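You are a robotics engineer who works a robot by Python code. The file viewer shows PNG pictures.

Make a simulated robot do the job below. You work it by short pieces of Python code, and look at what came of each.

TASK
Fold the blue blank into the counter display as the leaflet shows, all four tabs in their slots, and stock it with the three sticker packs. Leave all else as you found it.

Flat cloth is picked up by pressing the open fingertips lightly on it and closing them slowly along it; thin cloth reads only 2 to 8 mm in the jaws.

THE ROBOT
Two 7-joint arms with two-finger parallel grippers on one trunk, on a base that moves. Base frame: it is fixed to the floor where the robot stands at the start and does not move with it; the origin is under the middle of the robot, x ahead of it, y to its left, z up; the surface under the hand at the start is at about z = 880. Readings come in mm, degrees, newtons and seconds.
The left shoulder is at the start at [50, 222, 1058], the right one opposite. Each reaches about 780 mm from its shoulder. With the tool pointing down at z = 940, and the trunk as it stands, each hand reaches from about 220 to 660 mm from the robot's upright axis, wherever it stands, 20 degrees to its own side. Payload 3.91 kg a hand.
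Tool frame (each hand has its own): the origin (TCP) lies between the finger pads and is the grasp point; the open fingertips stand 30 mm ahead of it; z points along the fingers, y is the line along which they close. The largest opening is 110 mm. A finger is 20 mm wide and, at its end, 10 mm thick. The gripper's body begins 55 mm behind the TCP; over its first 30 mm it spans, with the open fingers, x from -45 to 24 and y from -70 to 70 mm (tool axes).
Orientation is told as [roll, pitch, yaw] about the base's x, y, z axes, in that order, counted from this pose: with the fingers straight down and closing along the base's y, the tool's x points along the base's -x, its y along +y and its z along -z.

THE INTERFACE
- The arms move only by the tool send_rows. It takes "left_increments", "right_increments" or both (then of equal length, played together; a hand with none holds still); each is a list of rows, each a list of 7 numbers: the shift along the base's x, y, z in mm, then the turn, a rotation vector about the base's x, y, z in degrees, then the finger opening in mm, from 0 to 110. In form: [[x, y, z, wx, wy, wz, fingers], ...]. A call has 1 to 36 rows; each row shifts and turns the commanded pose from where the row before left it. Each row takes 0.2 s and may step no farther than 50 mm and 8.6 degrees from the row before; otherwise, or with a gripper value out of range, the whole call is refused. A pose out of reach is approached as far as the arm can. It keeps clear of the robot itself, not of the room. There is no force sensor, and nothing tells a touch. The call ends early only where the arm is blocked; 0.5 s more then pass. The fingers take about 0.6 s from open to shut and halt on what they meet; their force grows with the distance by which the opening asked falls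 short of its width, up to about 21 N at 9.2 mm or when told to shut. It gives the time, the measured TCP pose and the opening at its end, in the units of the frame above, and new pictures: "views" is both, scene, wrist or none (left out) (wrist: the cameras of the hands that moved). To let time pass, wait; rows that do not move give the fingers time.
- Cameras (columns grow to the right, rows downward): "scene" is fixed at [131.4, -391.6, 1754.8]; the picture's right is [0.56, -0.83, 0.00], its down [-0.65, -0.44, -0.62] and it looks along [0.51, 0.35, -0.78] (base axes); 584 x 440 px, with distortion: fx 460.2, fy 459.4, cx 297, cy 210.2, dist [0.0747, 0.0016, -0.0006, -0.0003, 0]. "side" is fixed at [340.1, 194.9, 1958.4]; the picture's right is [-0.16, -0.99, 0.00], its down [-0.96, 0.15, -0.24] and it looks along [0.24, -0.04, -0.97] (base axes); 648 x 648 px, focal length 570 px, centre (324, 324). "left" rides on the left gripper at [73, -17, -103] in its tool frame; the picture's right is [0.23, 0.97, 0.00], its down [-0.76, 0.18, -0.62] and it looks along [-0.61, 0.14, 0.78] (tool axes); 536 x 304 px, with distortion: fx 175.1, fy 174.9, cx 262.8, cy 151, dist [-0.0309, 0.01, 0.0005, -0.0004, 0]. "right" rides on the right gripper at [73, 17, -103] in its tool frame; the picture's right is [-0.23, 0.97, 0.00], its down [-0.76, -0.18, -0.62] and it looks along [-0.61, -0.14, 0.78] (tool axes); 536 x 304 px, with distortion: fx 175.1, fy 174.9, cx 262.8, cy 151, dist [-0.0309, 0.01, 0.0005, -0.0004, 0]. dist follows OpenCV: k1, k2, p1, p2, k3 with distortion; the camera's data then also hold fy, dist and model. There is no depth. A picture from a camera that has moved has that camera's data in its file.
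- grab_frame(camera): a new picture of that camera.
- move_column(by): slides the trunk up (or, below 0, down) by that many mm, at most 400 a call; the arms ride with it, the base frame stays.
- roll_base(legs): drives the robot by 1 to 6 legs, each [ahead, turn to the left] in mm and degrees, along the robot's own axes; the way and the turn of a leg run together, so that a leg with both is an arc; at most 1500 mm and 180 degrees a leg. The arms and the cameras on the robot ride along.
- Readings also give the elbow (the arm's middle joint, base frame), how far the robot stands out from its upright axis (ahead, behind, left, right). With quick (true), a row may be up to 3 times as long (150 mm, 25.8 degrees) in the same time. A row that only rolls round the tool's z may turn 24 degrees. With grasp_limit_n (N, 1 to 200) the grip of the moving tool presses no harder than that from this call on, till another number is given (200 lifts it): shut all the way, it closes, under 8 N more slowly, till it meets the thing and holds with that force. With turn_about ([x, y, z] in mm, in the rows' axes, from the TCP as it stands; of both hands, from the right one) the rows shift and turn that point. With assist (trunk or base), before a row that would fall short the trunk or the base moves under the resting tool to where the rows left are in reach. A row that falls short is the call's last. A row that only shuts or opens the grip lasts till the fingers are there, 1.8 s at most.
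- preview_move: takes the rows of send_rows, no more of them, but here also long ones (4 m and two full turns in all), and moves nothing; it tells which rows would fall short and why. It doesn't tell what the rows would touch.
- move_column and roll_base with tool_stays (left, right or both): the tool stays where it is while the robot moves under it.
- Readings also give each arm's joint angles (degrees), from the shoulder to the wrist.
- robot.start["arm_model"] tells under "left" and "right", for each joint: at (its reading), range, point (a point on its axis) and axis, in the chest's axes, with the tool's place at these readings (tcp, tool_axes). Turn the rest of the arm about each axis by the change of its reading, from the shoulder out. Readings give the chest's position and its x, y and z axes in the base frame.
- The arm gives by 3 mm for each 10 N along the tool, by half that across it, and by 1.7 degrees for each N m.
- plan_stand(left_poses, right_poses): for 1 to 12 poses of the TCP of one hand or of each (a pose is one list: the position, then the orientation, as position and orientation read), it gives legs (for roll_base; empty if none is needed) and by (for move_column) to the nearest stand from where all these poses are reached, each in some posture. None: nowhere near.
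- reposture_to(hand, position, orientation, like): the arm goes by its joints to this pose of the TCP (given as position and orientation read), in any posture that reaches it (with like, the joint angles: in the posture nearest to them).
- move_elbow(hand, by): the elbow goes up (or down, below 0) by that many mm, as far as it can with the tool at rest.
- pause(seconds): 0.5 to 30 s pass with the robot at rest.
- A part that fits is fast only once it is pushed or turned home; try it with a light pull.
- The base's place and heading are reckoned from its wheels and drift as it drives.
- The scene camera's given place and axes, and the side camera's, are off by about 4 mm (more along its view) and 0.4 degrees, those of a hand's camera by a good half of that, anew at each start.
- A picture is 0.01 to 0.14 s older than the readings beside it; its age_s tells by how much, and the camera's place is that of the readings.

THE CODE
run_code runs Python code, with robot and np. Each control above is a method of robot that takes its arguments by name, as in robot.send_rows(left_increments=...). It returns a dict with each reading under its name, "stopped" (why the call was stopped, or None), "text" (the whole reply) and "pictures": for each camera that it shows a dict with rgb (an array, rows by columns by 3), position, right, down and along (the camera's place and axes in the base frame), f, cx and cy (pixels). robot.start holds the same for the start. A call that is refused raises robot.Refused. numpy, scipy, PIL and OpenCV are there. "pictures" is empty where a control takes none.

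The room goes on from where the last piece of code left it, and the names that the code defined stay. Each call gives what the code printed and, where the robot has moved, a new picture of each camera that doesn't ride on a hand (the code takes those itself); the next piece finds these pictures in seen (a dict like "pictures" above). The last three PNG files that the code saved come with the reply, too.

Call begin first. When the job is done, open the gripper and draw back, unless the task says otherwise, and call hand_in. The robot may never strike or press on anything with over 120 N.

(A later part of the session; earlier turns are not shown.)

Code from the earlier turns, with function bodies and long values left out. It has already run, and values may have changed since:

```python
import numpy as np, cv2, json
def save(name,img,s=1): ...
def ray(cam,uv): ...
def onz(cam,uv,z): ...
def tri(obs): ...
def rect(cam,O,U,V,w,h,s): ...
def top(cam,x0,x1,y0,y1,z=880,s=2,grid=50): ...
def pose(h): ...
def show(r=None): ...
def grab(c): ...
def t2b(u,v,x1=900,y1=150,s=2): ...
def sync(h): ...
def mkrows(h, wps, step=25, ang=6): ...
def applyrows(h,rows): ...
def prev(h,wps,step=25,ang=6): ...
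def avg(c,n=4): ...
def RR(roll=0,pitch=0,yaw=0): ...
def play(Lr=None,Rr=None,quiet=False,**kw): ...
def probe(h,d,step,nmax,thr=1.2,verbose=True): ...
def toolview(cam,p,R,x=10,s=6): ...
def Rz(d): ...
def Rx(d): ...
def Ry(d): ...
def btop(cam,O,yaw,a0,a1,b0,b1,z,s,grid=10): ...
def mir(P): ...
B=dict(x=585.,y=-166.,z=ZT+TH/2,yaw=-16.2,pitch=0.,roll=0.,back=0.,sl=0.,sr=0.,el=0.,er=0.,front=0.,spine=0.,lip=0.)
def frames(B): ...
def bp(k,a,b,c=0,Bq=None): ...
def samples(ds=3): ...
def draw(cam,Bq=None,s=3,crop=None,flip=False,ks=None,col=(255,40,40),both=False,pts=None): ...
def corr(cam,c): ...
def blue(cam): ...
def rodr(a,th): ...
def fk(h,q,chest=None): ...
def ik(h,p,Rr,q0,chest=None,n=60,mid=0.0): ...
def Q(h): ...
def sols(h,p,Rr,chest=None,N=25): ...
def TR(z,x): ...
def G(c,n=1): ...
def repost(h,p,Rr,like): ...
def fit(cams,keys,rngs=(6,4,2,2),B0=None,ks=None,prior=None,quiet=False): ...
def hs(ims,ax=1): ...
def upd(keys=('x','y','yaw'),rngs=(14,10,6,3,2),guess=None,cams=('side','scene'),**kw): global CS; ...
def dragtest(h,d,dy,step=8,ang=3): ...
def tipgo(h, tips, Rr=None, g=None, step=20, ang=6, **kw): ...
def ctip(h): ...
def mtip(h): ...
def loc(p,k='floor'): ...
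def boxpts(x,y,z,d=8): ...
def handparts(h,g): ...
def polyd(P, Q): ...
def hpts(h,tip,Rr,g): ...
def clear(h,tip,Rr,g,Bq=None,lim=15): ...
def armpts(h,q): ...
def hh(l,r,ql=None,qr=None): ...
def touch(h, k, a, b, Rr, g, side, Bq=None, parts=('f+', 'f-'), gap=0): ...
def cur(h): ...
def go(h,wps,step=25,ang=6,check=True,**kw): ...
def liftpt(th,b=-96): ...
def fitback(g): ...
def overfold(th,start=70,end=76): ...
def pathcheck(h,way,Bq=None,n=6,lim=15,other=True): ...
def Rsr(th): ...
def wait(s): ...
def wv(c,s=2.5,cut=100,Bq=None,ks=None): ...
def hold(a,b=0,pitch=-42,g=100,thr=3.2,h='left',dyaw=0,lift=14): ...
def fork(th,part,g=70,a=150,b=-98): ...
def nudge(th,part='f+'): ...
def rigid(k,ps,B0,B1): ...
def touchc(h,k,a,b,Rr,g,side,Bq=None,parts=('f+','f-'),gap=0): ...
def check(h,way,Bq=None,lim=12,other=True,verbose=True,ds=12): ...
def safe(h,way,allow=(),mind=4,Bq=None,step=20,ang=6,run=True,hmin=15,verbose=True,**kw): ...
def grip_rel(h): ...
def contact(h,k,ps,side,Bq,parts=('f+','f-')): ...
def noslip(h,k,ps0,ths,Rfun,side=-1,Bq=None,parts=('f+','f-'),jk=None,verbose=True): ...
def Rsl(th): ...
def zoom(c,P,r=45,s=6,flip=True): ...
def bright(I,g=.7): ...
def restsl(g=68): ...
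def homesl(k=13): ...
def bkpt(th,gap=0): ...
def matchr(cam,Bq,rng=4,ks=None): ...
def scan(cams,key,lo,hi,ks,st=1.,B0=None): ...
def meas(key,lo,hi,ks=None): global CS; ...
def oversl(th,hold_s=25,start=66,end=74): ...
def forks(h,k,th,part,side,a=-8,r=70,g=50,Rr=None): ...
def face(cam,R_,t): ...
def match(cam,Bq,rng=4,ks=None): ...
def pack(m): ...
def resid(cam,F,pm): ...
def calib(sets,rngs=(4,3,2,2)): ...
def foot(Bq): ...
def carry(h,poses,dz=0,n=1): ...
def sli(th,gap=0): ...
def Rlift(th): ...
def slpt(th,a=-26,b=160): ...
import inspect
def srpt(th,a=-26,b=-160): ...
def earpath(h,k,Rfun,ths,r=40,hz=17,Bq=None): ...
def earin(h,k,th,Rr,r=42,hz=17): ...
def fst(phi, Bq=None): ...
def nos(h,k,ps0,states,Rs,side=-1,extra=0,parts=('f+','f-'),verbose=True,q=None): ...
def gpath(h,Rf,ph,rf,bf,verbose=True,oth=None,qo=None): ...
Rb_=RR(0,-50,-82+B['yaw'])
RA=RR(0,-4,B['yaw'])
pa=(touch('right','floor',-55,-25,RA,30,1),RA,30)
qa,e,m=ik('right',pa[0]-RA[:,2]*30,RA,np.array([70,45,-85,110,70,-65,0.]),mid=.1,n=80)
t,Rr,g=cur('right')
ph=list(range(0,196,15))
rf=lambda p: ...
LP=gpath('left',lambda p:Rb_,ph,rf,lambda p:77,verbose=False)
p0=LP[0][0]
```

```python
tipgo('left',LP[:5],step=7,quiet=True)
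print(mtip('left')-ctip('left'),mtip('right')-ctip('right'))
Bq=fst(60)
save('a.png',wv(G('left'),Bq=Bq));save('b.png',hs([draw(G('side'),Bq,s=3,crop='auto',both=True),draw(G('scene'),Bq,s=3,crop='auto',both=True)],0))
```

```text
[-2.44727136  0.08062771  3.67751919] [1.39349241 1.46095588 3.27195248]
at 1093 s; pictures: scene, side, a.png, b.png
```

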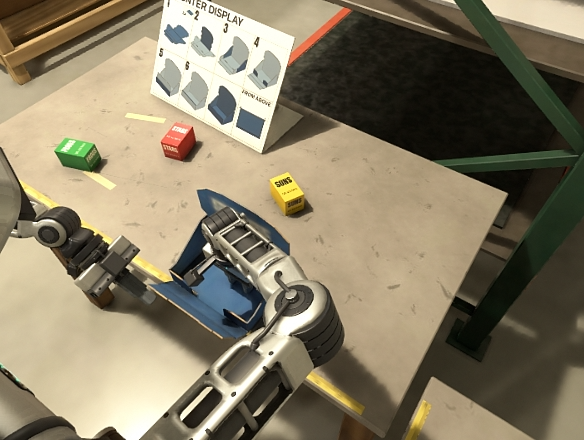

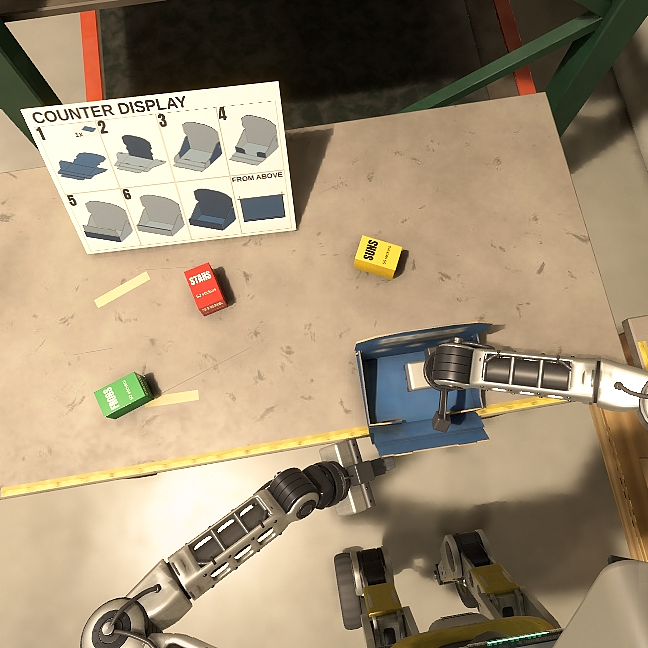

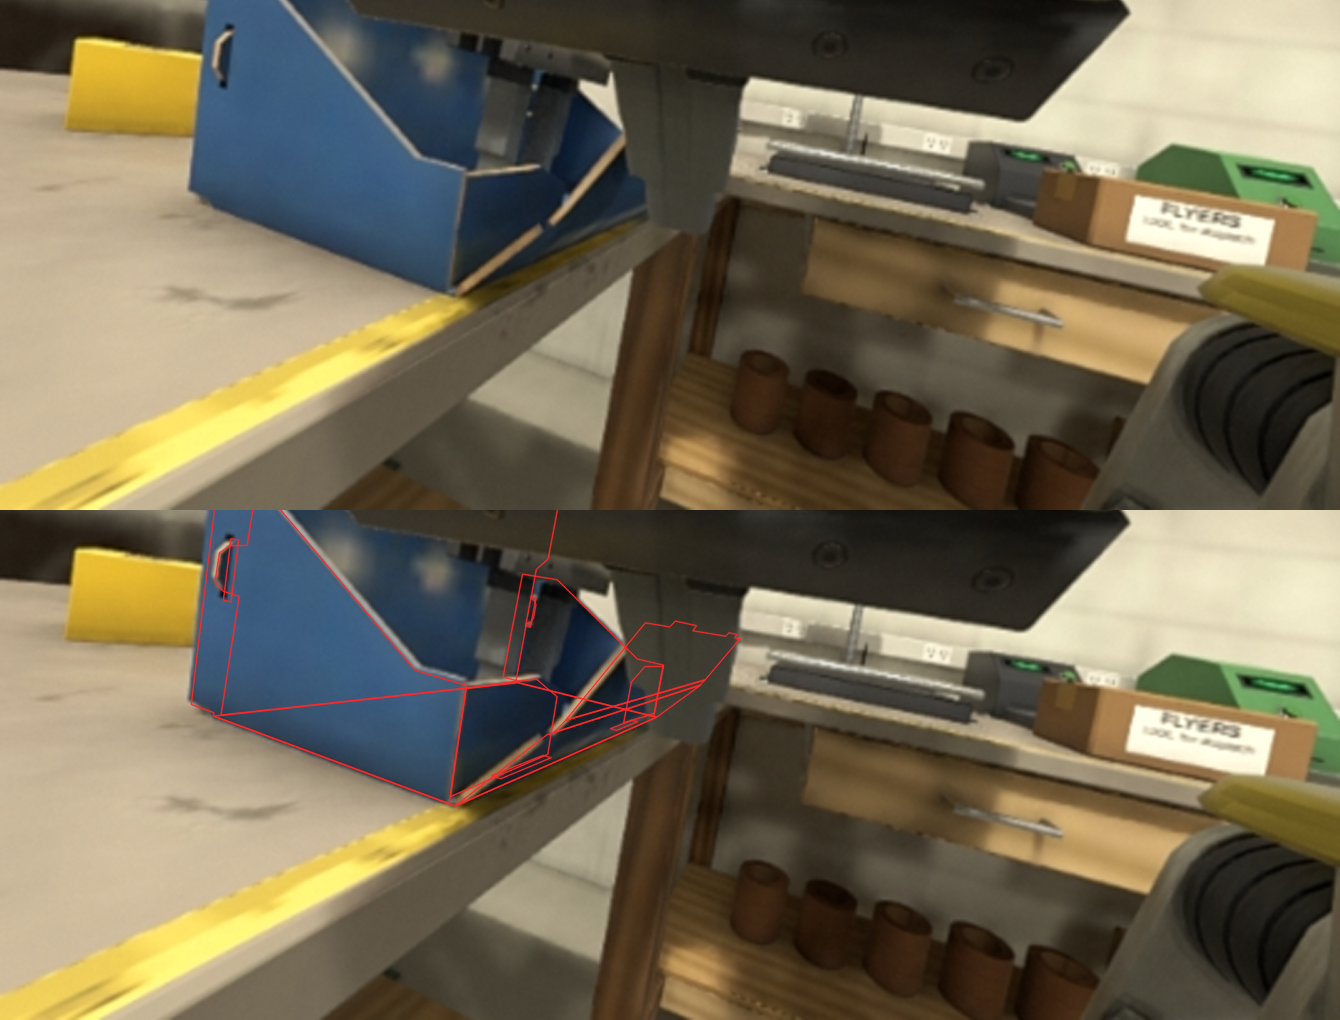

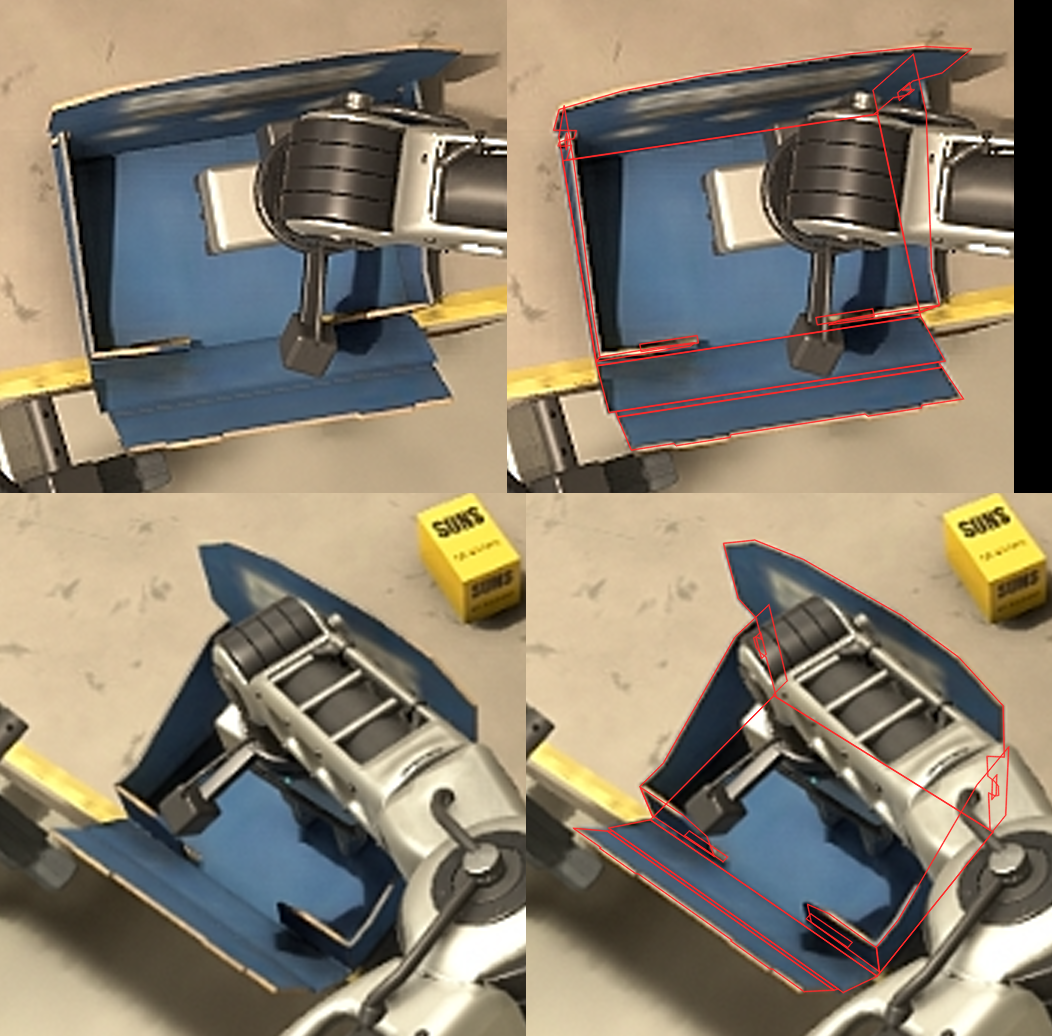

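```python
eL=np.array([-2,0,3.])
tipgo('left',[(p[0]-eL,p[1],0) for p in LP[5:9]],step=6,quiet=True)
print(mtip('left')-ctip('left'),mtip('right')-ctip('right'))
Bq=fst(120)
save('a.png',wv(G('left'),Bq=Bq));save('b.png',hs([draw(G('side'),Bq,s=3,crop='auto',both=True),draw(G('scene'),Bq,s=3,crop='auto',both=True)],0))
```

```text
[-2.54203298 -0.01840527  1.80640106] [2.55207541 2.52350574 3.68318323]
at 1096 s; pictures: scene, side, a.png, b.png
```

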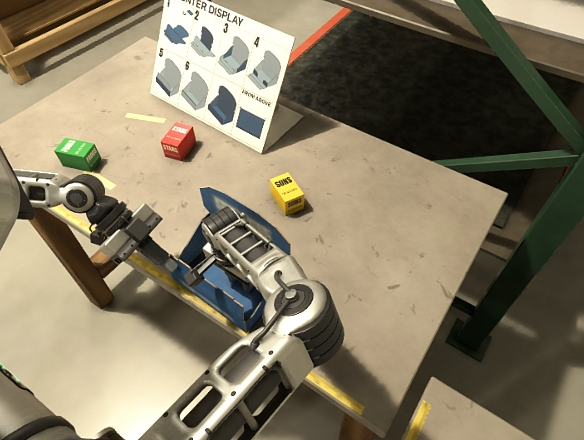

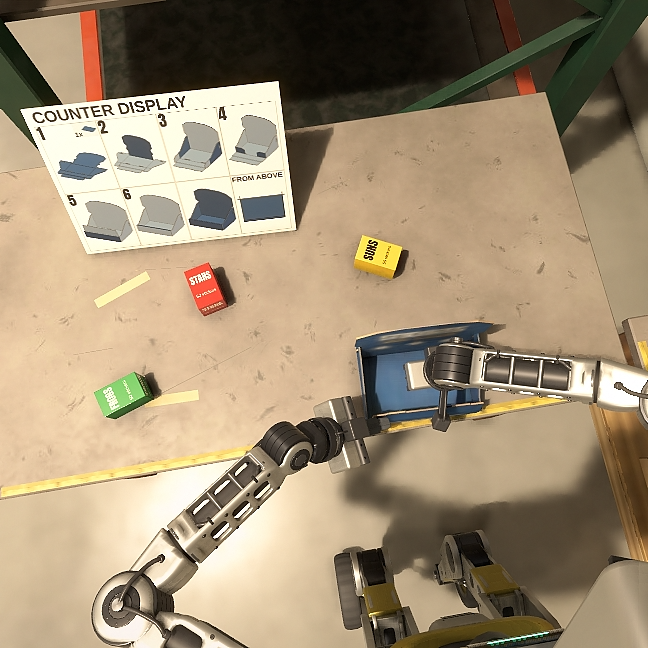

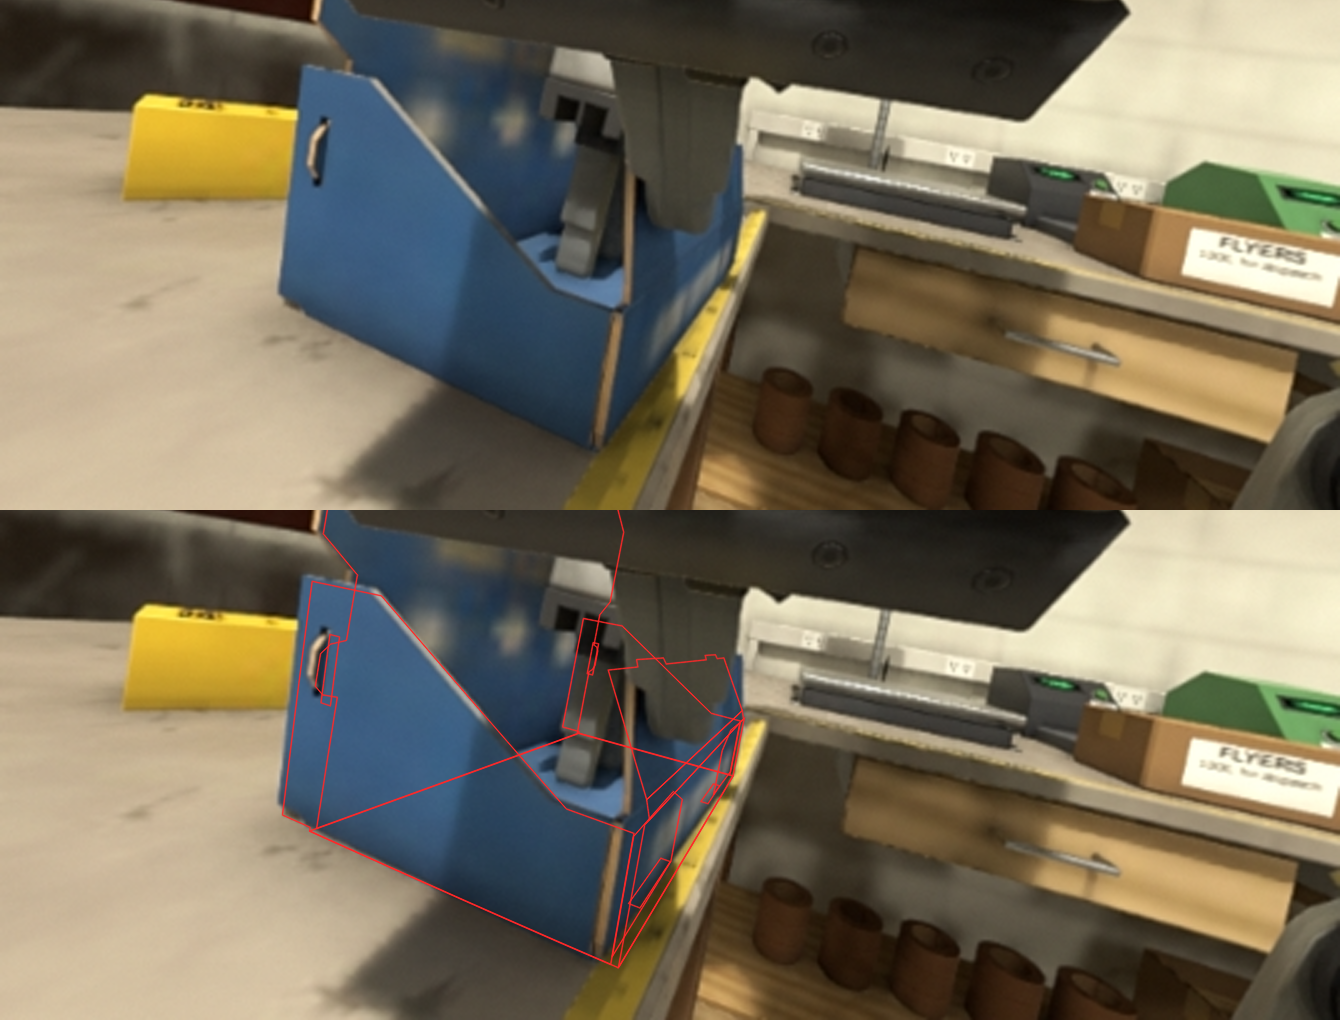

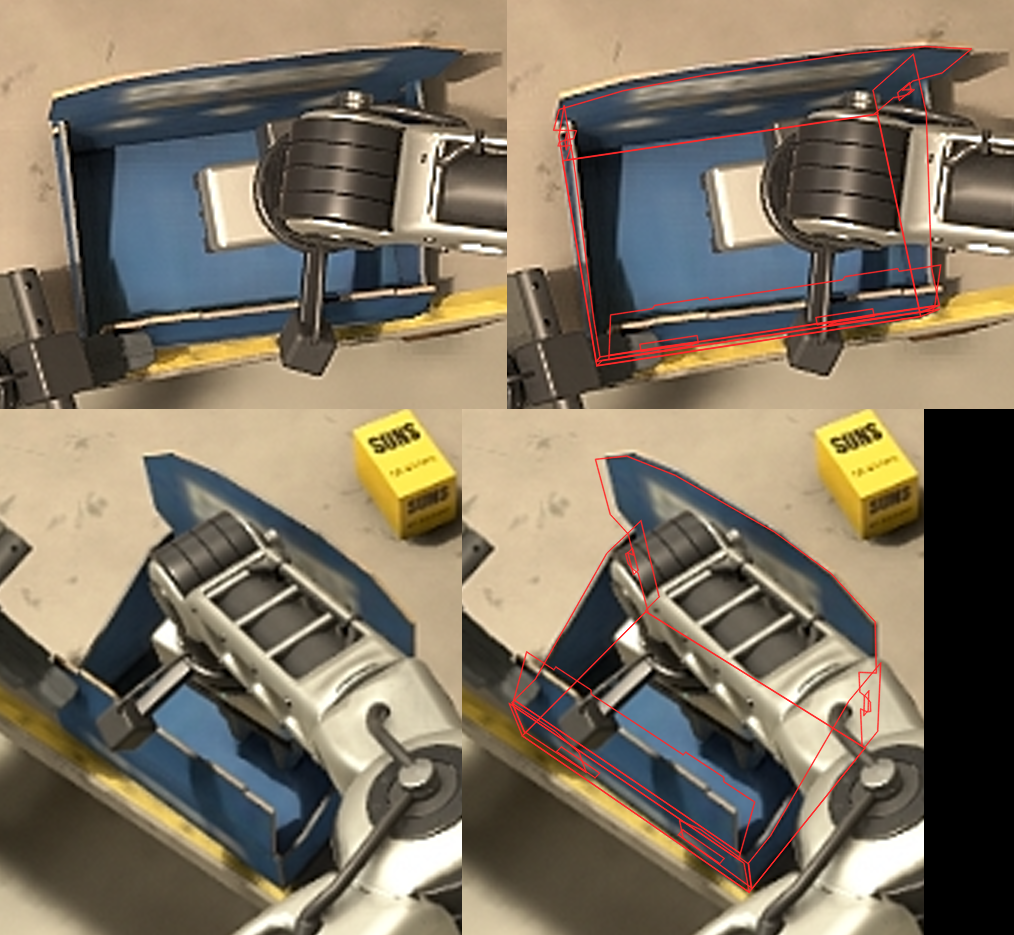

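```python
t,Rr,g=cur('right');tipgo('right',[(t-[0,0,3.5],Rr,g)],step=2,quiet=True)
print(mtip('right')-ctip('right'))
B.update(front=90,spine=8,lip=6)
upd(('x','y','yaw','pitch','roll'),rngs=(8,5,3,2),cams=('side','scene'),ks=['floor','back','sl','sr','front'],guess={'x':528,'yaw':-2})
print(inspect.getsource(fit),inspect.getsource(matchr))
print(meas('lip',-5,30));print(B)
cl=G('left')
save('a.png',wv(cl));save('b.png',hs([draw(G('side'),s=3,crop='auto',both=True),draw(G('scene'),s=3,crop='auto',both=True)],0))
```

```text
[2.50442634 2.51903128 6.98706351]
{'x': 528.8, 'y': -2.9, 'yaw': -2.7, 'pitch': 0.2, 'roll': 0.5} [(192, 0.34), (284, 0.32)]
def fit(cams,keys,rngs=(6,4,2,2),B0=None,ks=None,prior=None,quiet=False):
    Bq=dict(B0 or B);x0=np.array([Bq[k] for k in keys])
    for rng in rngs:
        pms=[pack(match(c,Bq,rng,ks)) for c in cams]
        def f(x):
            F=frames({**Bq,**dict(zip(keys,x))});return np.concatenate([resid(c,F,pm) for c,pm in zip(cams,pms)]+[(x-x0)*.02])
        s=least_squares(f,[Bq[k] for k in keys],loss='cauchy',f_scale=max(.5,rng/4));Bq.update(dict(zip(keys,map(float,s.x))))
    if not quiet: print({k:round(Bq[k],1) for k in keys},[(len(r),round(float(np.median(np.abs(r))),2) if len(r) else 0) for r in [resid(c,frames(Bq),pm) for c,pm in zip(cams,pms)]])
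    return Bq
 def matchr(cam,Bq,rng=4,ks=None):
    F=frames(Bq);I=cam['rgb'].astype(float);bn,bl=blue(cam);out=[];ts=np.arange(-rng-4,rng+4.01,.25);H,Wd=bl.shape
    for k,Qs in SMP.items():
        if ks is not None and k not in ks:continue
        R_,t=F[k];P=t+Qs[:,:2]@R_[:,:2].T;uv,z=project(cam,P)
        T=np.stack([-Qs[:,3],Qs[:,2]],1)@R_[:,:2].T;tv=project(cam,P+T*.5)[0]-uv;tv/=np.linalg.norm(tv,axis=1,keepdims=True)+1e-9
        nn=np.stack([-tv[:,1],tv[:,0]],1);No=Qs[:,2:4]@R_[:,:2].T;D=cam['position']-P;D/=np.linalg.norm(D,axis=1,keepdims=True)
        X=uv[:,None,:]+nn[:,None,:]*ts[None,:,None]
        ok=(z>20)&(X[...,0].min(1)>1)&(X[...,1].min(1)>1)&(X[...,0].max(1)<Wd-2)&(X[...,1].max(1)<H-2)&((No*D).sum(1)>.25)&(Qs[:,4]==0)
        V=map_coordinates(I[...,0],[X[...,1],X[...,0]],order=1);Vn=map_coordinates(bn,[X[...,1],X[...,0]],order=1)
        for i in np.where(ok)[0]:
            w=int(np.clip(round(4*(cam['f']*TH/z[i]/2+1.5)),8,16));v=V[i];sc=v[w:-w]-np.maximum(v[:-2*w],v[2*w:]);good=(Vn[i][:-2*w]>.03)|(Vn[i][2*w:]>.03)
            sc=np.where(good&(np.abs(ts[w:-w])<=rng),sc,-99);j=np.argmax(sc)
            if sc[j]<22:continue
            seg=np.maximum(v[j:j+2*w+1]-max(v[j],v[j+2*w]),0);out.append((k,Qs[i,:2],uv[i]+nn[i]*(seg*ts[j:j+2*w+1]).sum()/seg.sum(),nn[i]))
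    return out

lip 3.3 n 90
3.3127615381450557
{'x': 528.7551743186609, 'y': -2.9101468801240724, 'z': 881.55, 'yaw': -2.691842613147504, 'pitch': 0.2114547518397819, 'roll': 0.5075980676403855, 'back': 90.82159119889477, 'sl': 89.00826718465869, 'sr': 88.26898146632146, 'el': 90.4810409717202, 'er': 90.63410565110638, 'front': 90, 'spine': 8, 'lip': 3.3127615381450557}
at 1097 s; pictures: scene, side, a.png, b.png
```

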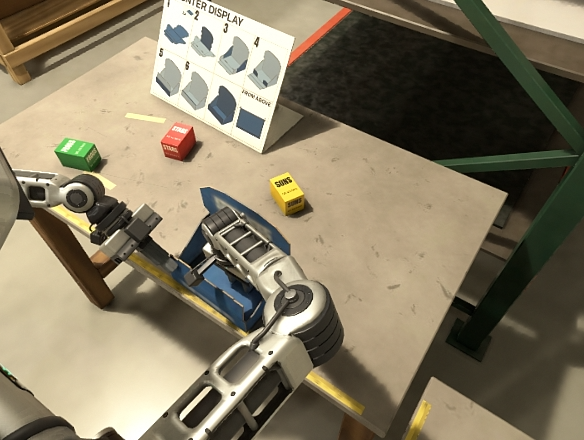

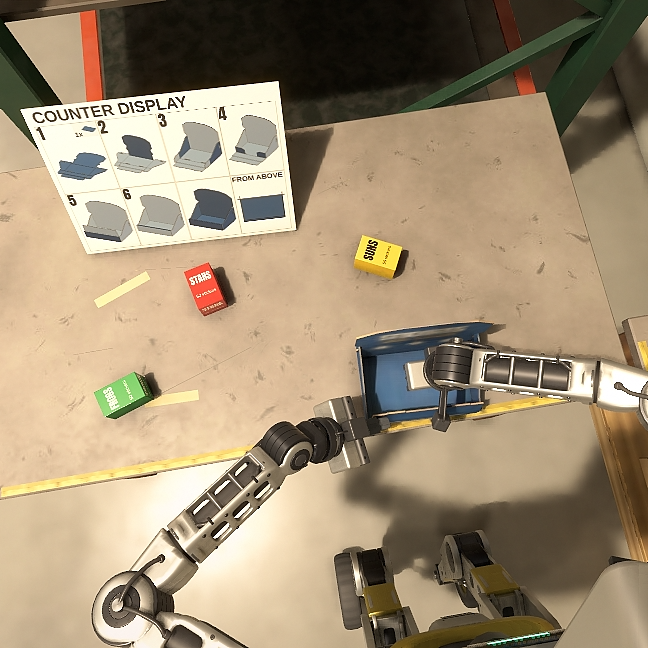

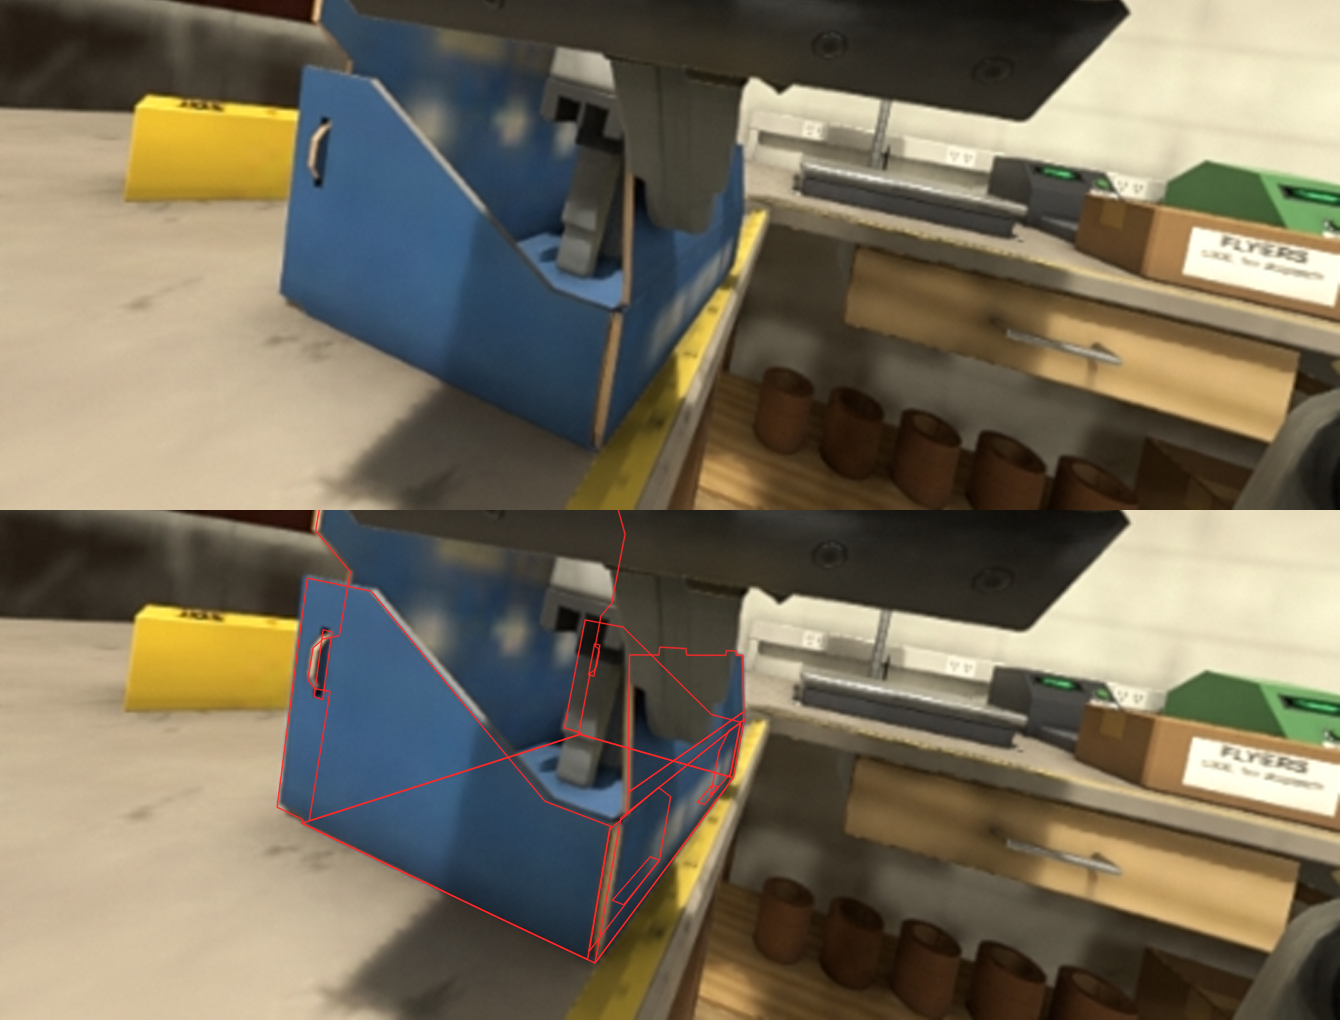

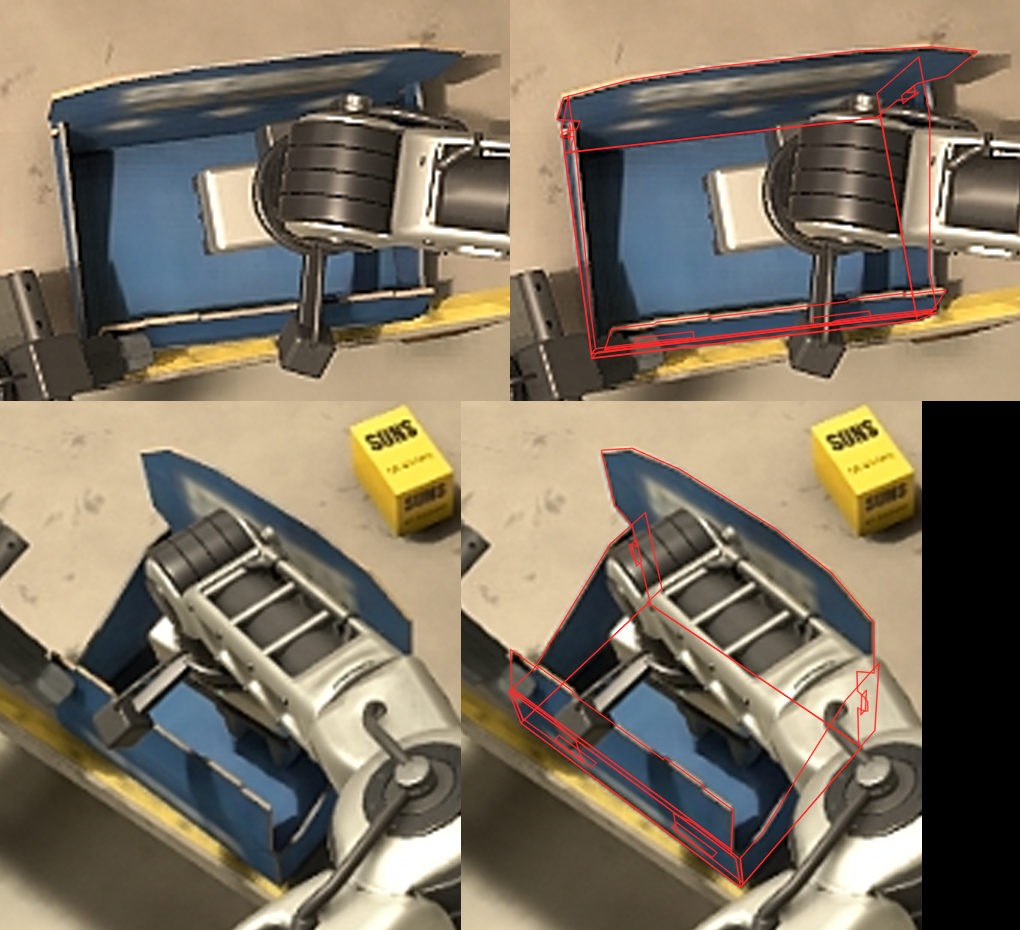

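```python
B.update(pitch=0,roll=0)
Rb_=RR(0,-50,-82+B['yaw'])
def lpt(p,r=32,b=80,Rr=None,h='left'):
    Rr=Rb_ if Rr is None else Rr;return (touchc(h,'lip',-180-r,b,Rr,0,-1,fst(p)),Rr,0)
q=Q('left')
for p in range(100,200,10):
    ps=lpt(p);c,gap=contact('left','lip',ps,-1,fst(p));q,e,m=ik('left',ps[0]-Rb_[:,2]*30,Rb_,q,mid=.1,n=40)
    print(p,np.round(ps[0]),np.round(loc(ps[0])),round(gap,1),clear('left',*ps,fst(p),lim=10),round(m),hh(ps,cur('right'),q,Q('right')))
print(np.round(mtip('left')),np.round(loc(mtip('left'))))
```

```text
100 [396.  76. 971.] [-136.   72.   89.] 0.0 {'f+:lip': 0.2, 'f-:lip': 9.9} 29 42
110 [404.  75. 970.] [-128.   72.   88.] -0.0 {'f+:lip': 0.1, 'f-:lip': 9.5} 31 35
120 [410.  75. 967.] [-122.   72.   86.] -0.0 {'f+:lip': 0.1, 'f-:lip': 8.7} 33 32
130 [416.  75. 964.] [-117.   72.   82.] 0.0 {'f+:lip': 0.2, 'f-:lip': 7.7} 34 29
140 [420.  75. 960.] [-112.   72.   78.] 0.0 {'f+:lip': 0.2, 'f-:lip': 6.5} 36 27
150 [424.  74. 955.] [-108.   72.   73.] 0.0 {'f+:lip': 0.2, 'f-:lip': 5.1} 37 26
160 [427.  74. 949.] [-105.   72.   68.] 0.0 {'f+:lip': 0.2, 'f-:lip': 3.5} 38 25
170 [429.  74. 943.] [-103.   72.   62.] 0.0 {'f+:lip': 0.2, 'f-:lip': 1.9} 39 26
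180 [440.  75. 937.] [-92.  74.  56.] 0.0 {'f+:sl': 8.2, 'f+:lip': 0.2, 'f-:lip': 0.2} 42 28
190 [450.  76. 931.] [-82.  75.  50.] 0.0 {'f+:sl': 0.0, 'f+:lip': 2.3, 'f-:sl': 4.0, 'f-:lip': 0.2} 46 32
[397.  77. 954.] [-135.   74.   72.]
at 1097 s; pictures: none, as the robot has not moved
```

```python
t,Rr,g=cur('left');eL=np.array([-2.3,0,1.8])
W=[(t+[-7,0,0],Rb_,0),(t+[-6,0,17],Rb_,0)]+[(lpt(p)[0]-eL,Rb_,0) for p in (100,110,120,130,140)]
tipgo('left',W,step=5,quiet=True)
print(mtip('left')-ctip('left'),mtip('right')-ctip('right'))
B.update(fst(140))
upd(('x','y','yaw'),rngs=(6,3,2),ks=['floor','back','sl','sr','front'])
print(meas('lip',-5,40))
cl=G('left')
save('a.png',wv(cl));save('b.png',hs([draw(CS['side'],s=3,crop='auto',both=True),draw(CS['scene'],s=3,crop='auto',both=True)],0))
```

```text
[-2.65904204  0.02380679  4.41369965] [2.50428812 2.52295895 6.98706351]
{'x': 529.2, 'y': -3.6, 'yaw': -2.8} [(203, 0.49), (290, 0.4)]
lip 7.8 n 61
7.816363272503363
at 1100 s; pictures: scene, side, a.png, b.png
```

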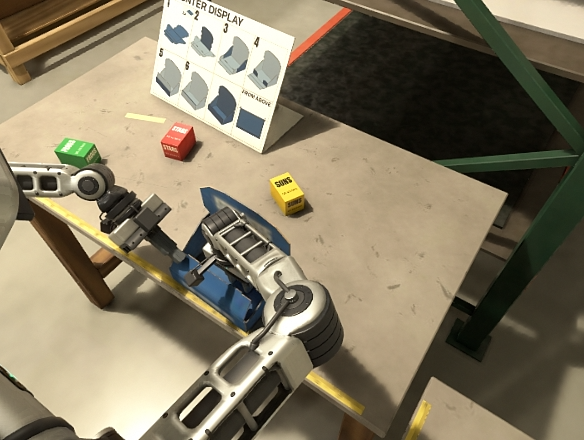

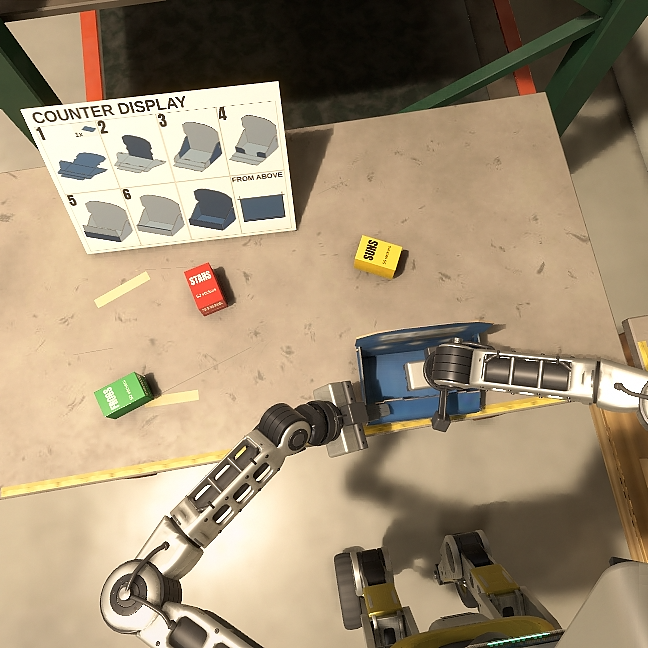

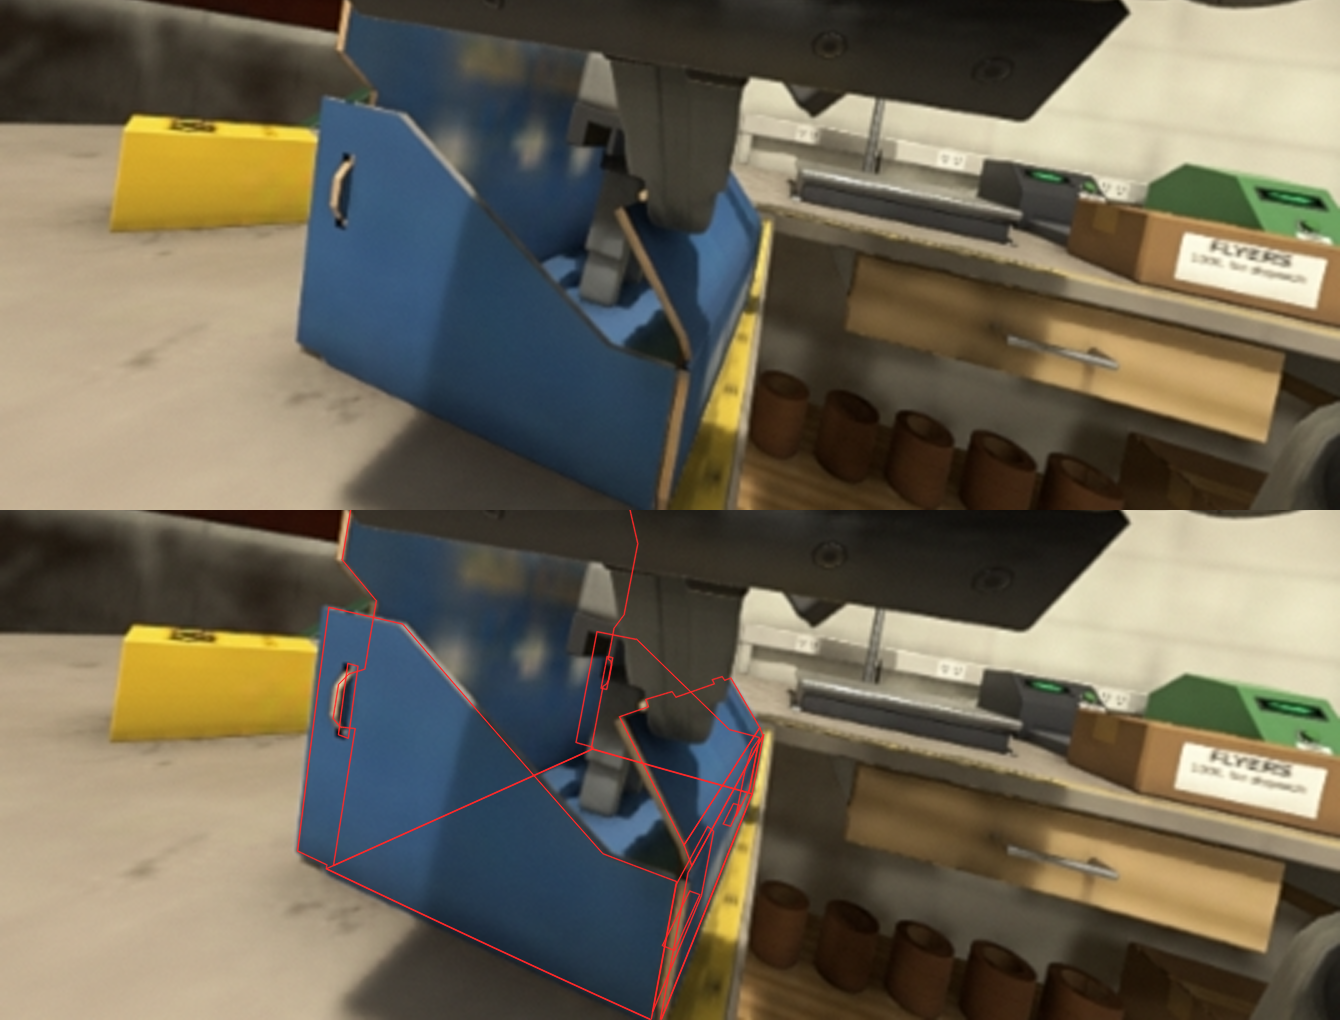

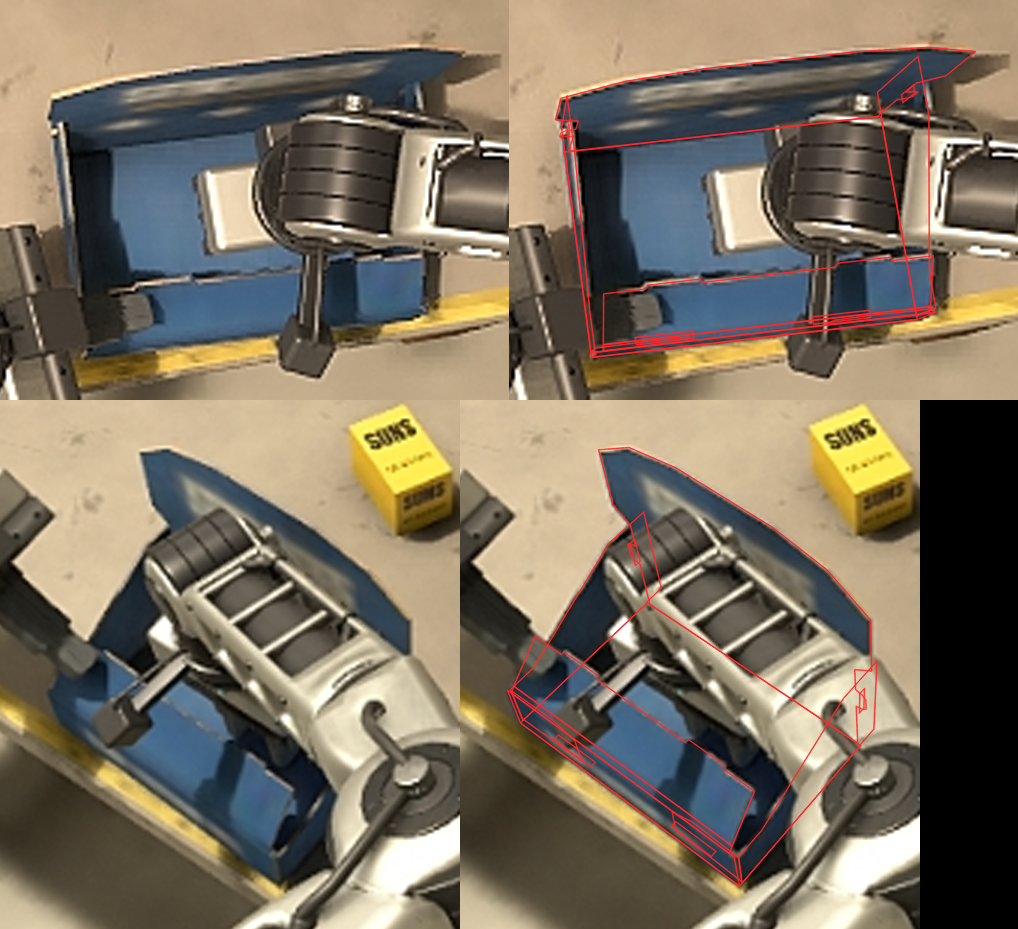

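```python
eL=np.array([-2.6,0,4.])
W=[(lpt(p,r=31,b=78)[0]-eL,Rb_,0) for p in (145,155,165,172)]
w=W[-1][0];W+=[(w+[1,0,-4],Rb_,0),(w+[2,0,-7],Rb_,0)]
tipgo('left',W,step=5,quiet=True)
print(mtip('left')-ctip('left'),mtip('right')-ctip('right'),loc(mtip('left')))
B.update(fst(180))
upd(('x','y','yaw'),rngs=(6,3,2),ks=['floor','back','sl','sr','front'])
print(meas('lip',0,50),B['spine'])
cl=G('left')
save('a.png',wv(cl));save('b.png',hs([draw(CS['side'],s=3,crop='auto',both=True),draw(CS['scene'],s=3,crop='auto',both=True)],0));save('c.png',wv(G('right'),cut=60))
```

```text
[-1.17109498 -1.0642652   6.72505805] [2.50428812 2.52295895 6.98706351] [-100.07568769   69.33518868   56.28699466]
{'x': 529.1, 'y': -3.6, 'yaw': -2.7} [(202, 0.46), (304, 0.34)]
lip 70.6 n 3
70.59180512771306 60.36000000000001
at 1102 s; pictures: scene, side, a.png, b.png, c.png
```

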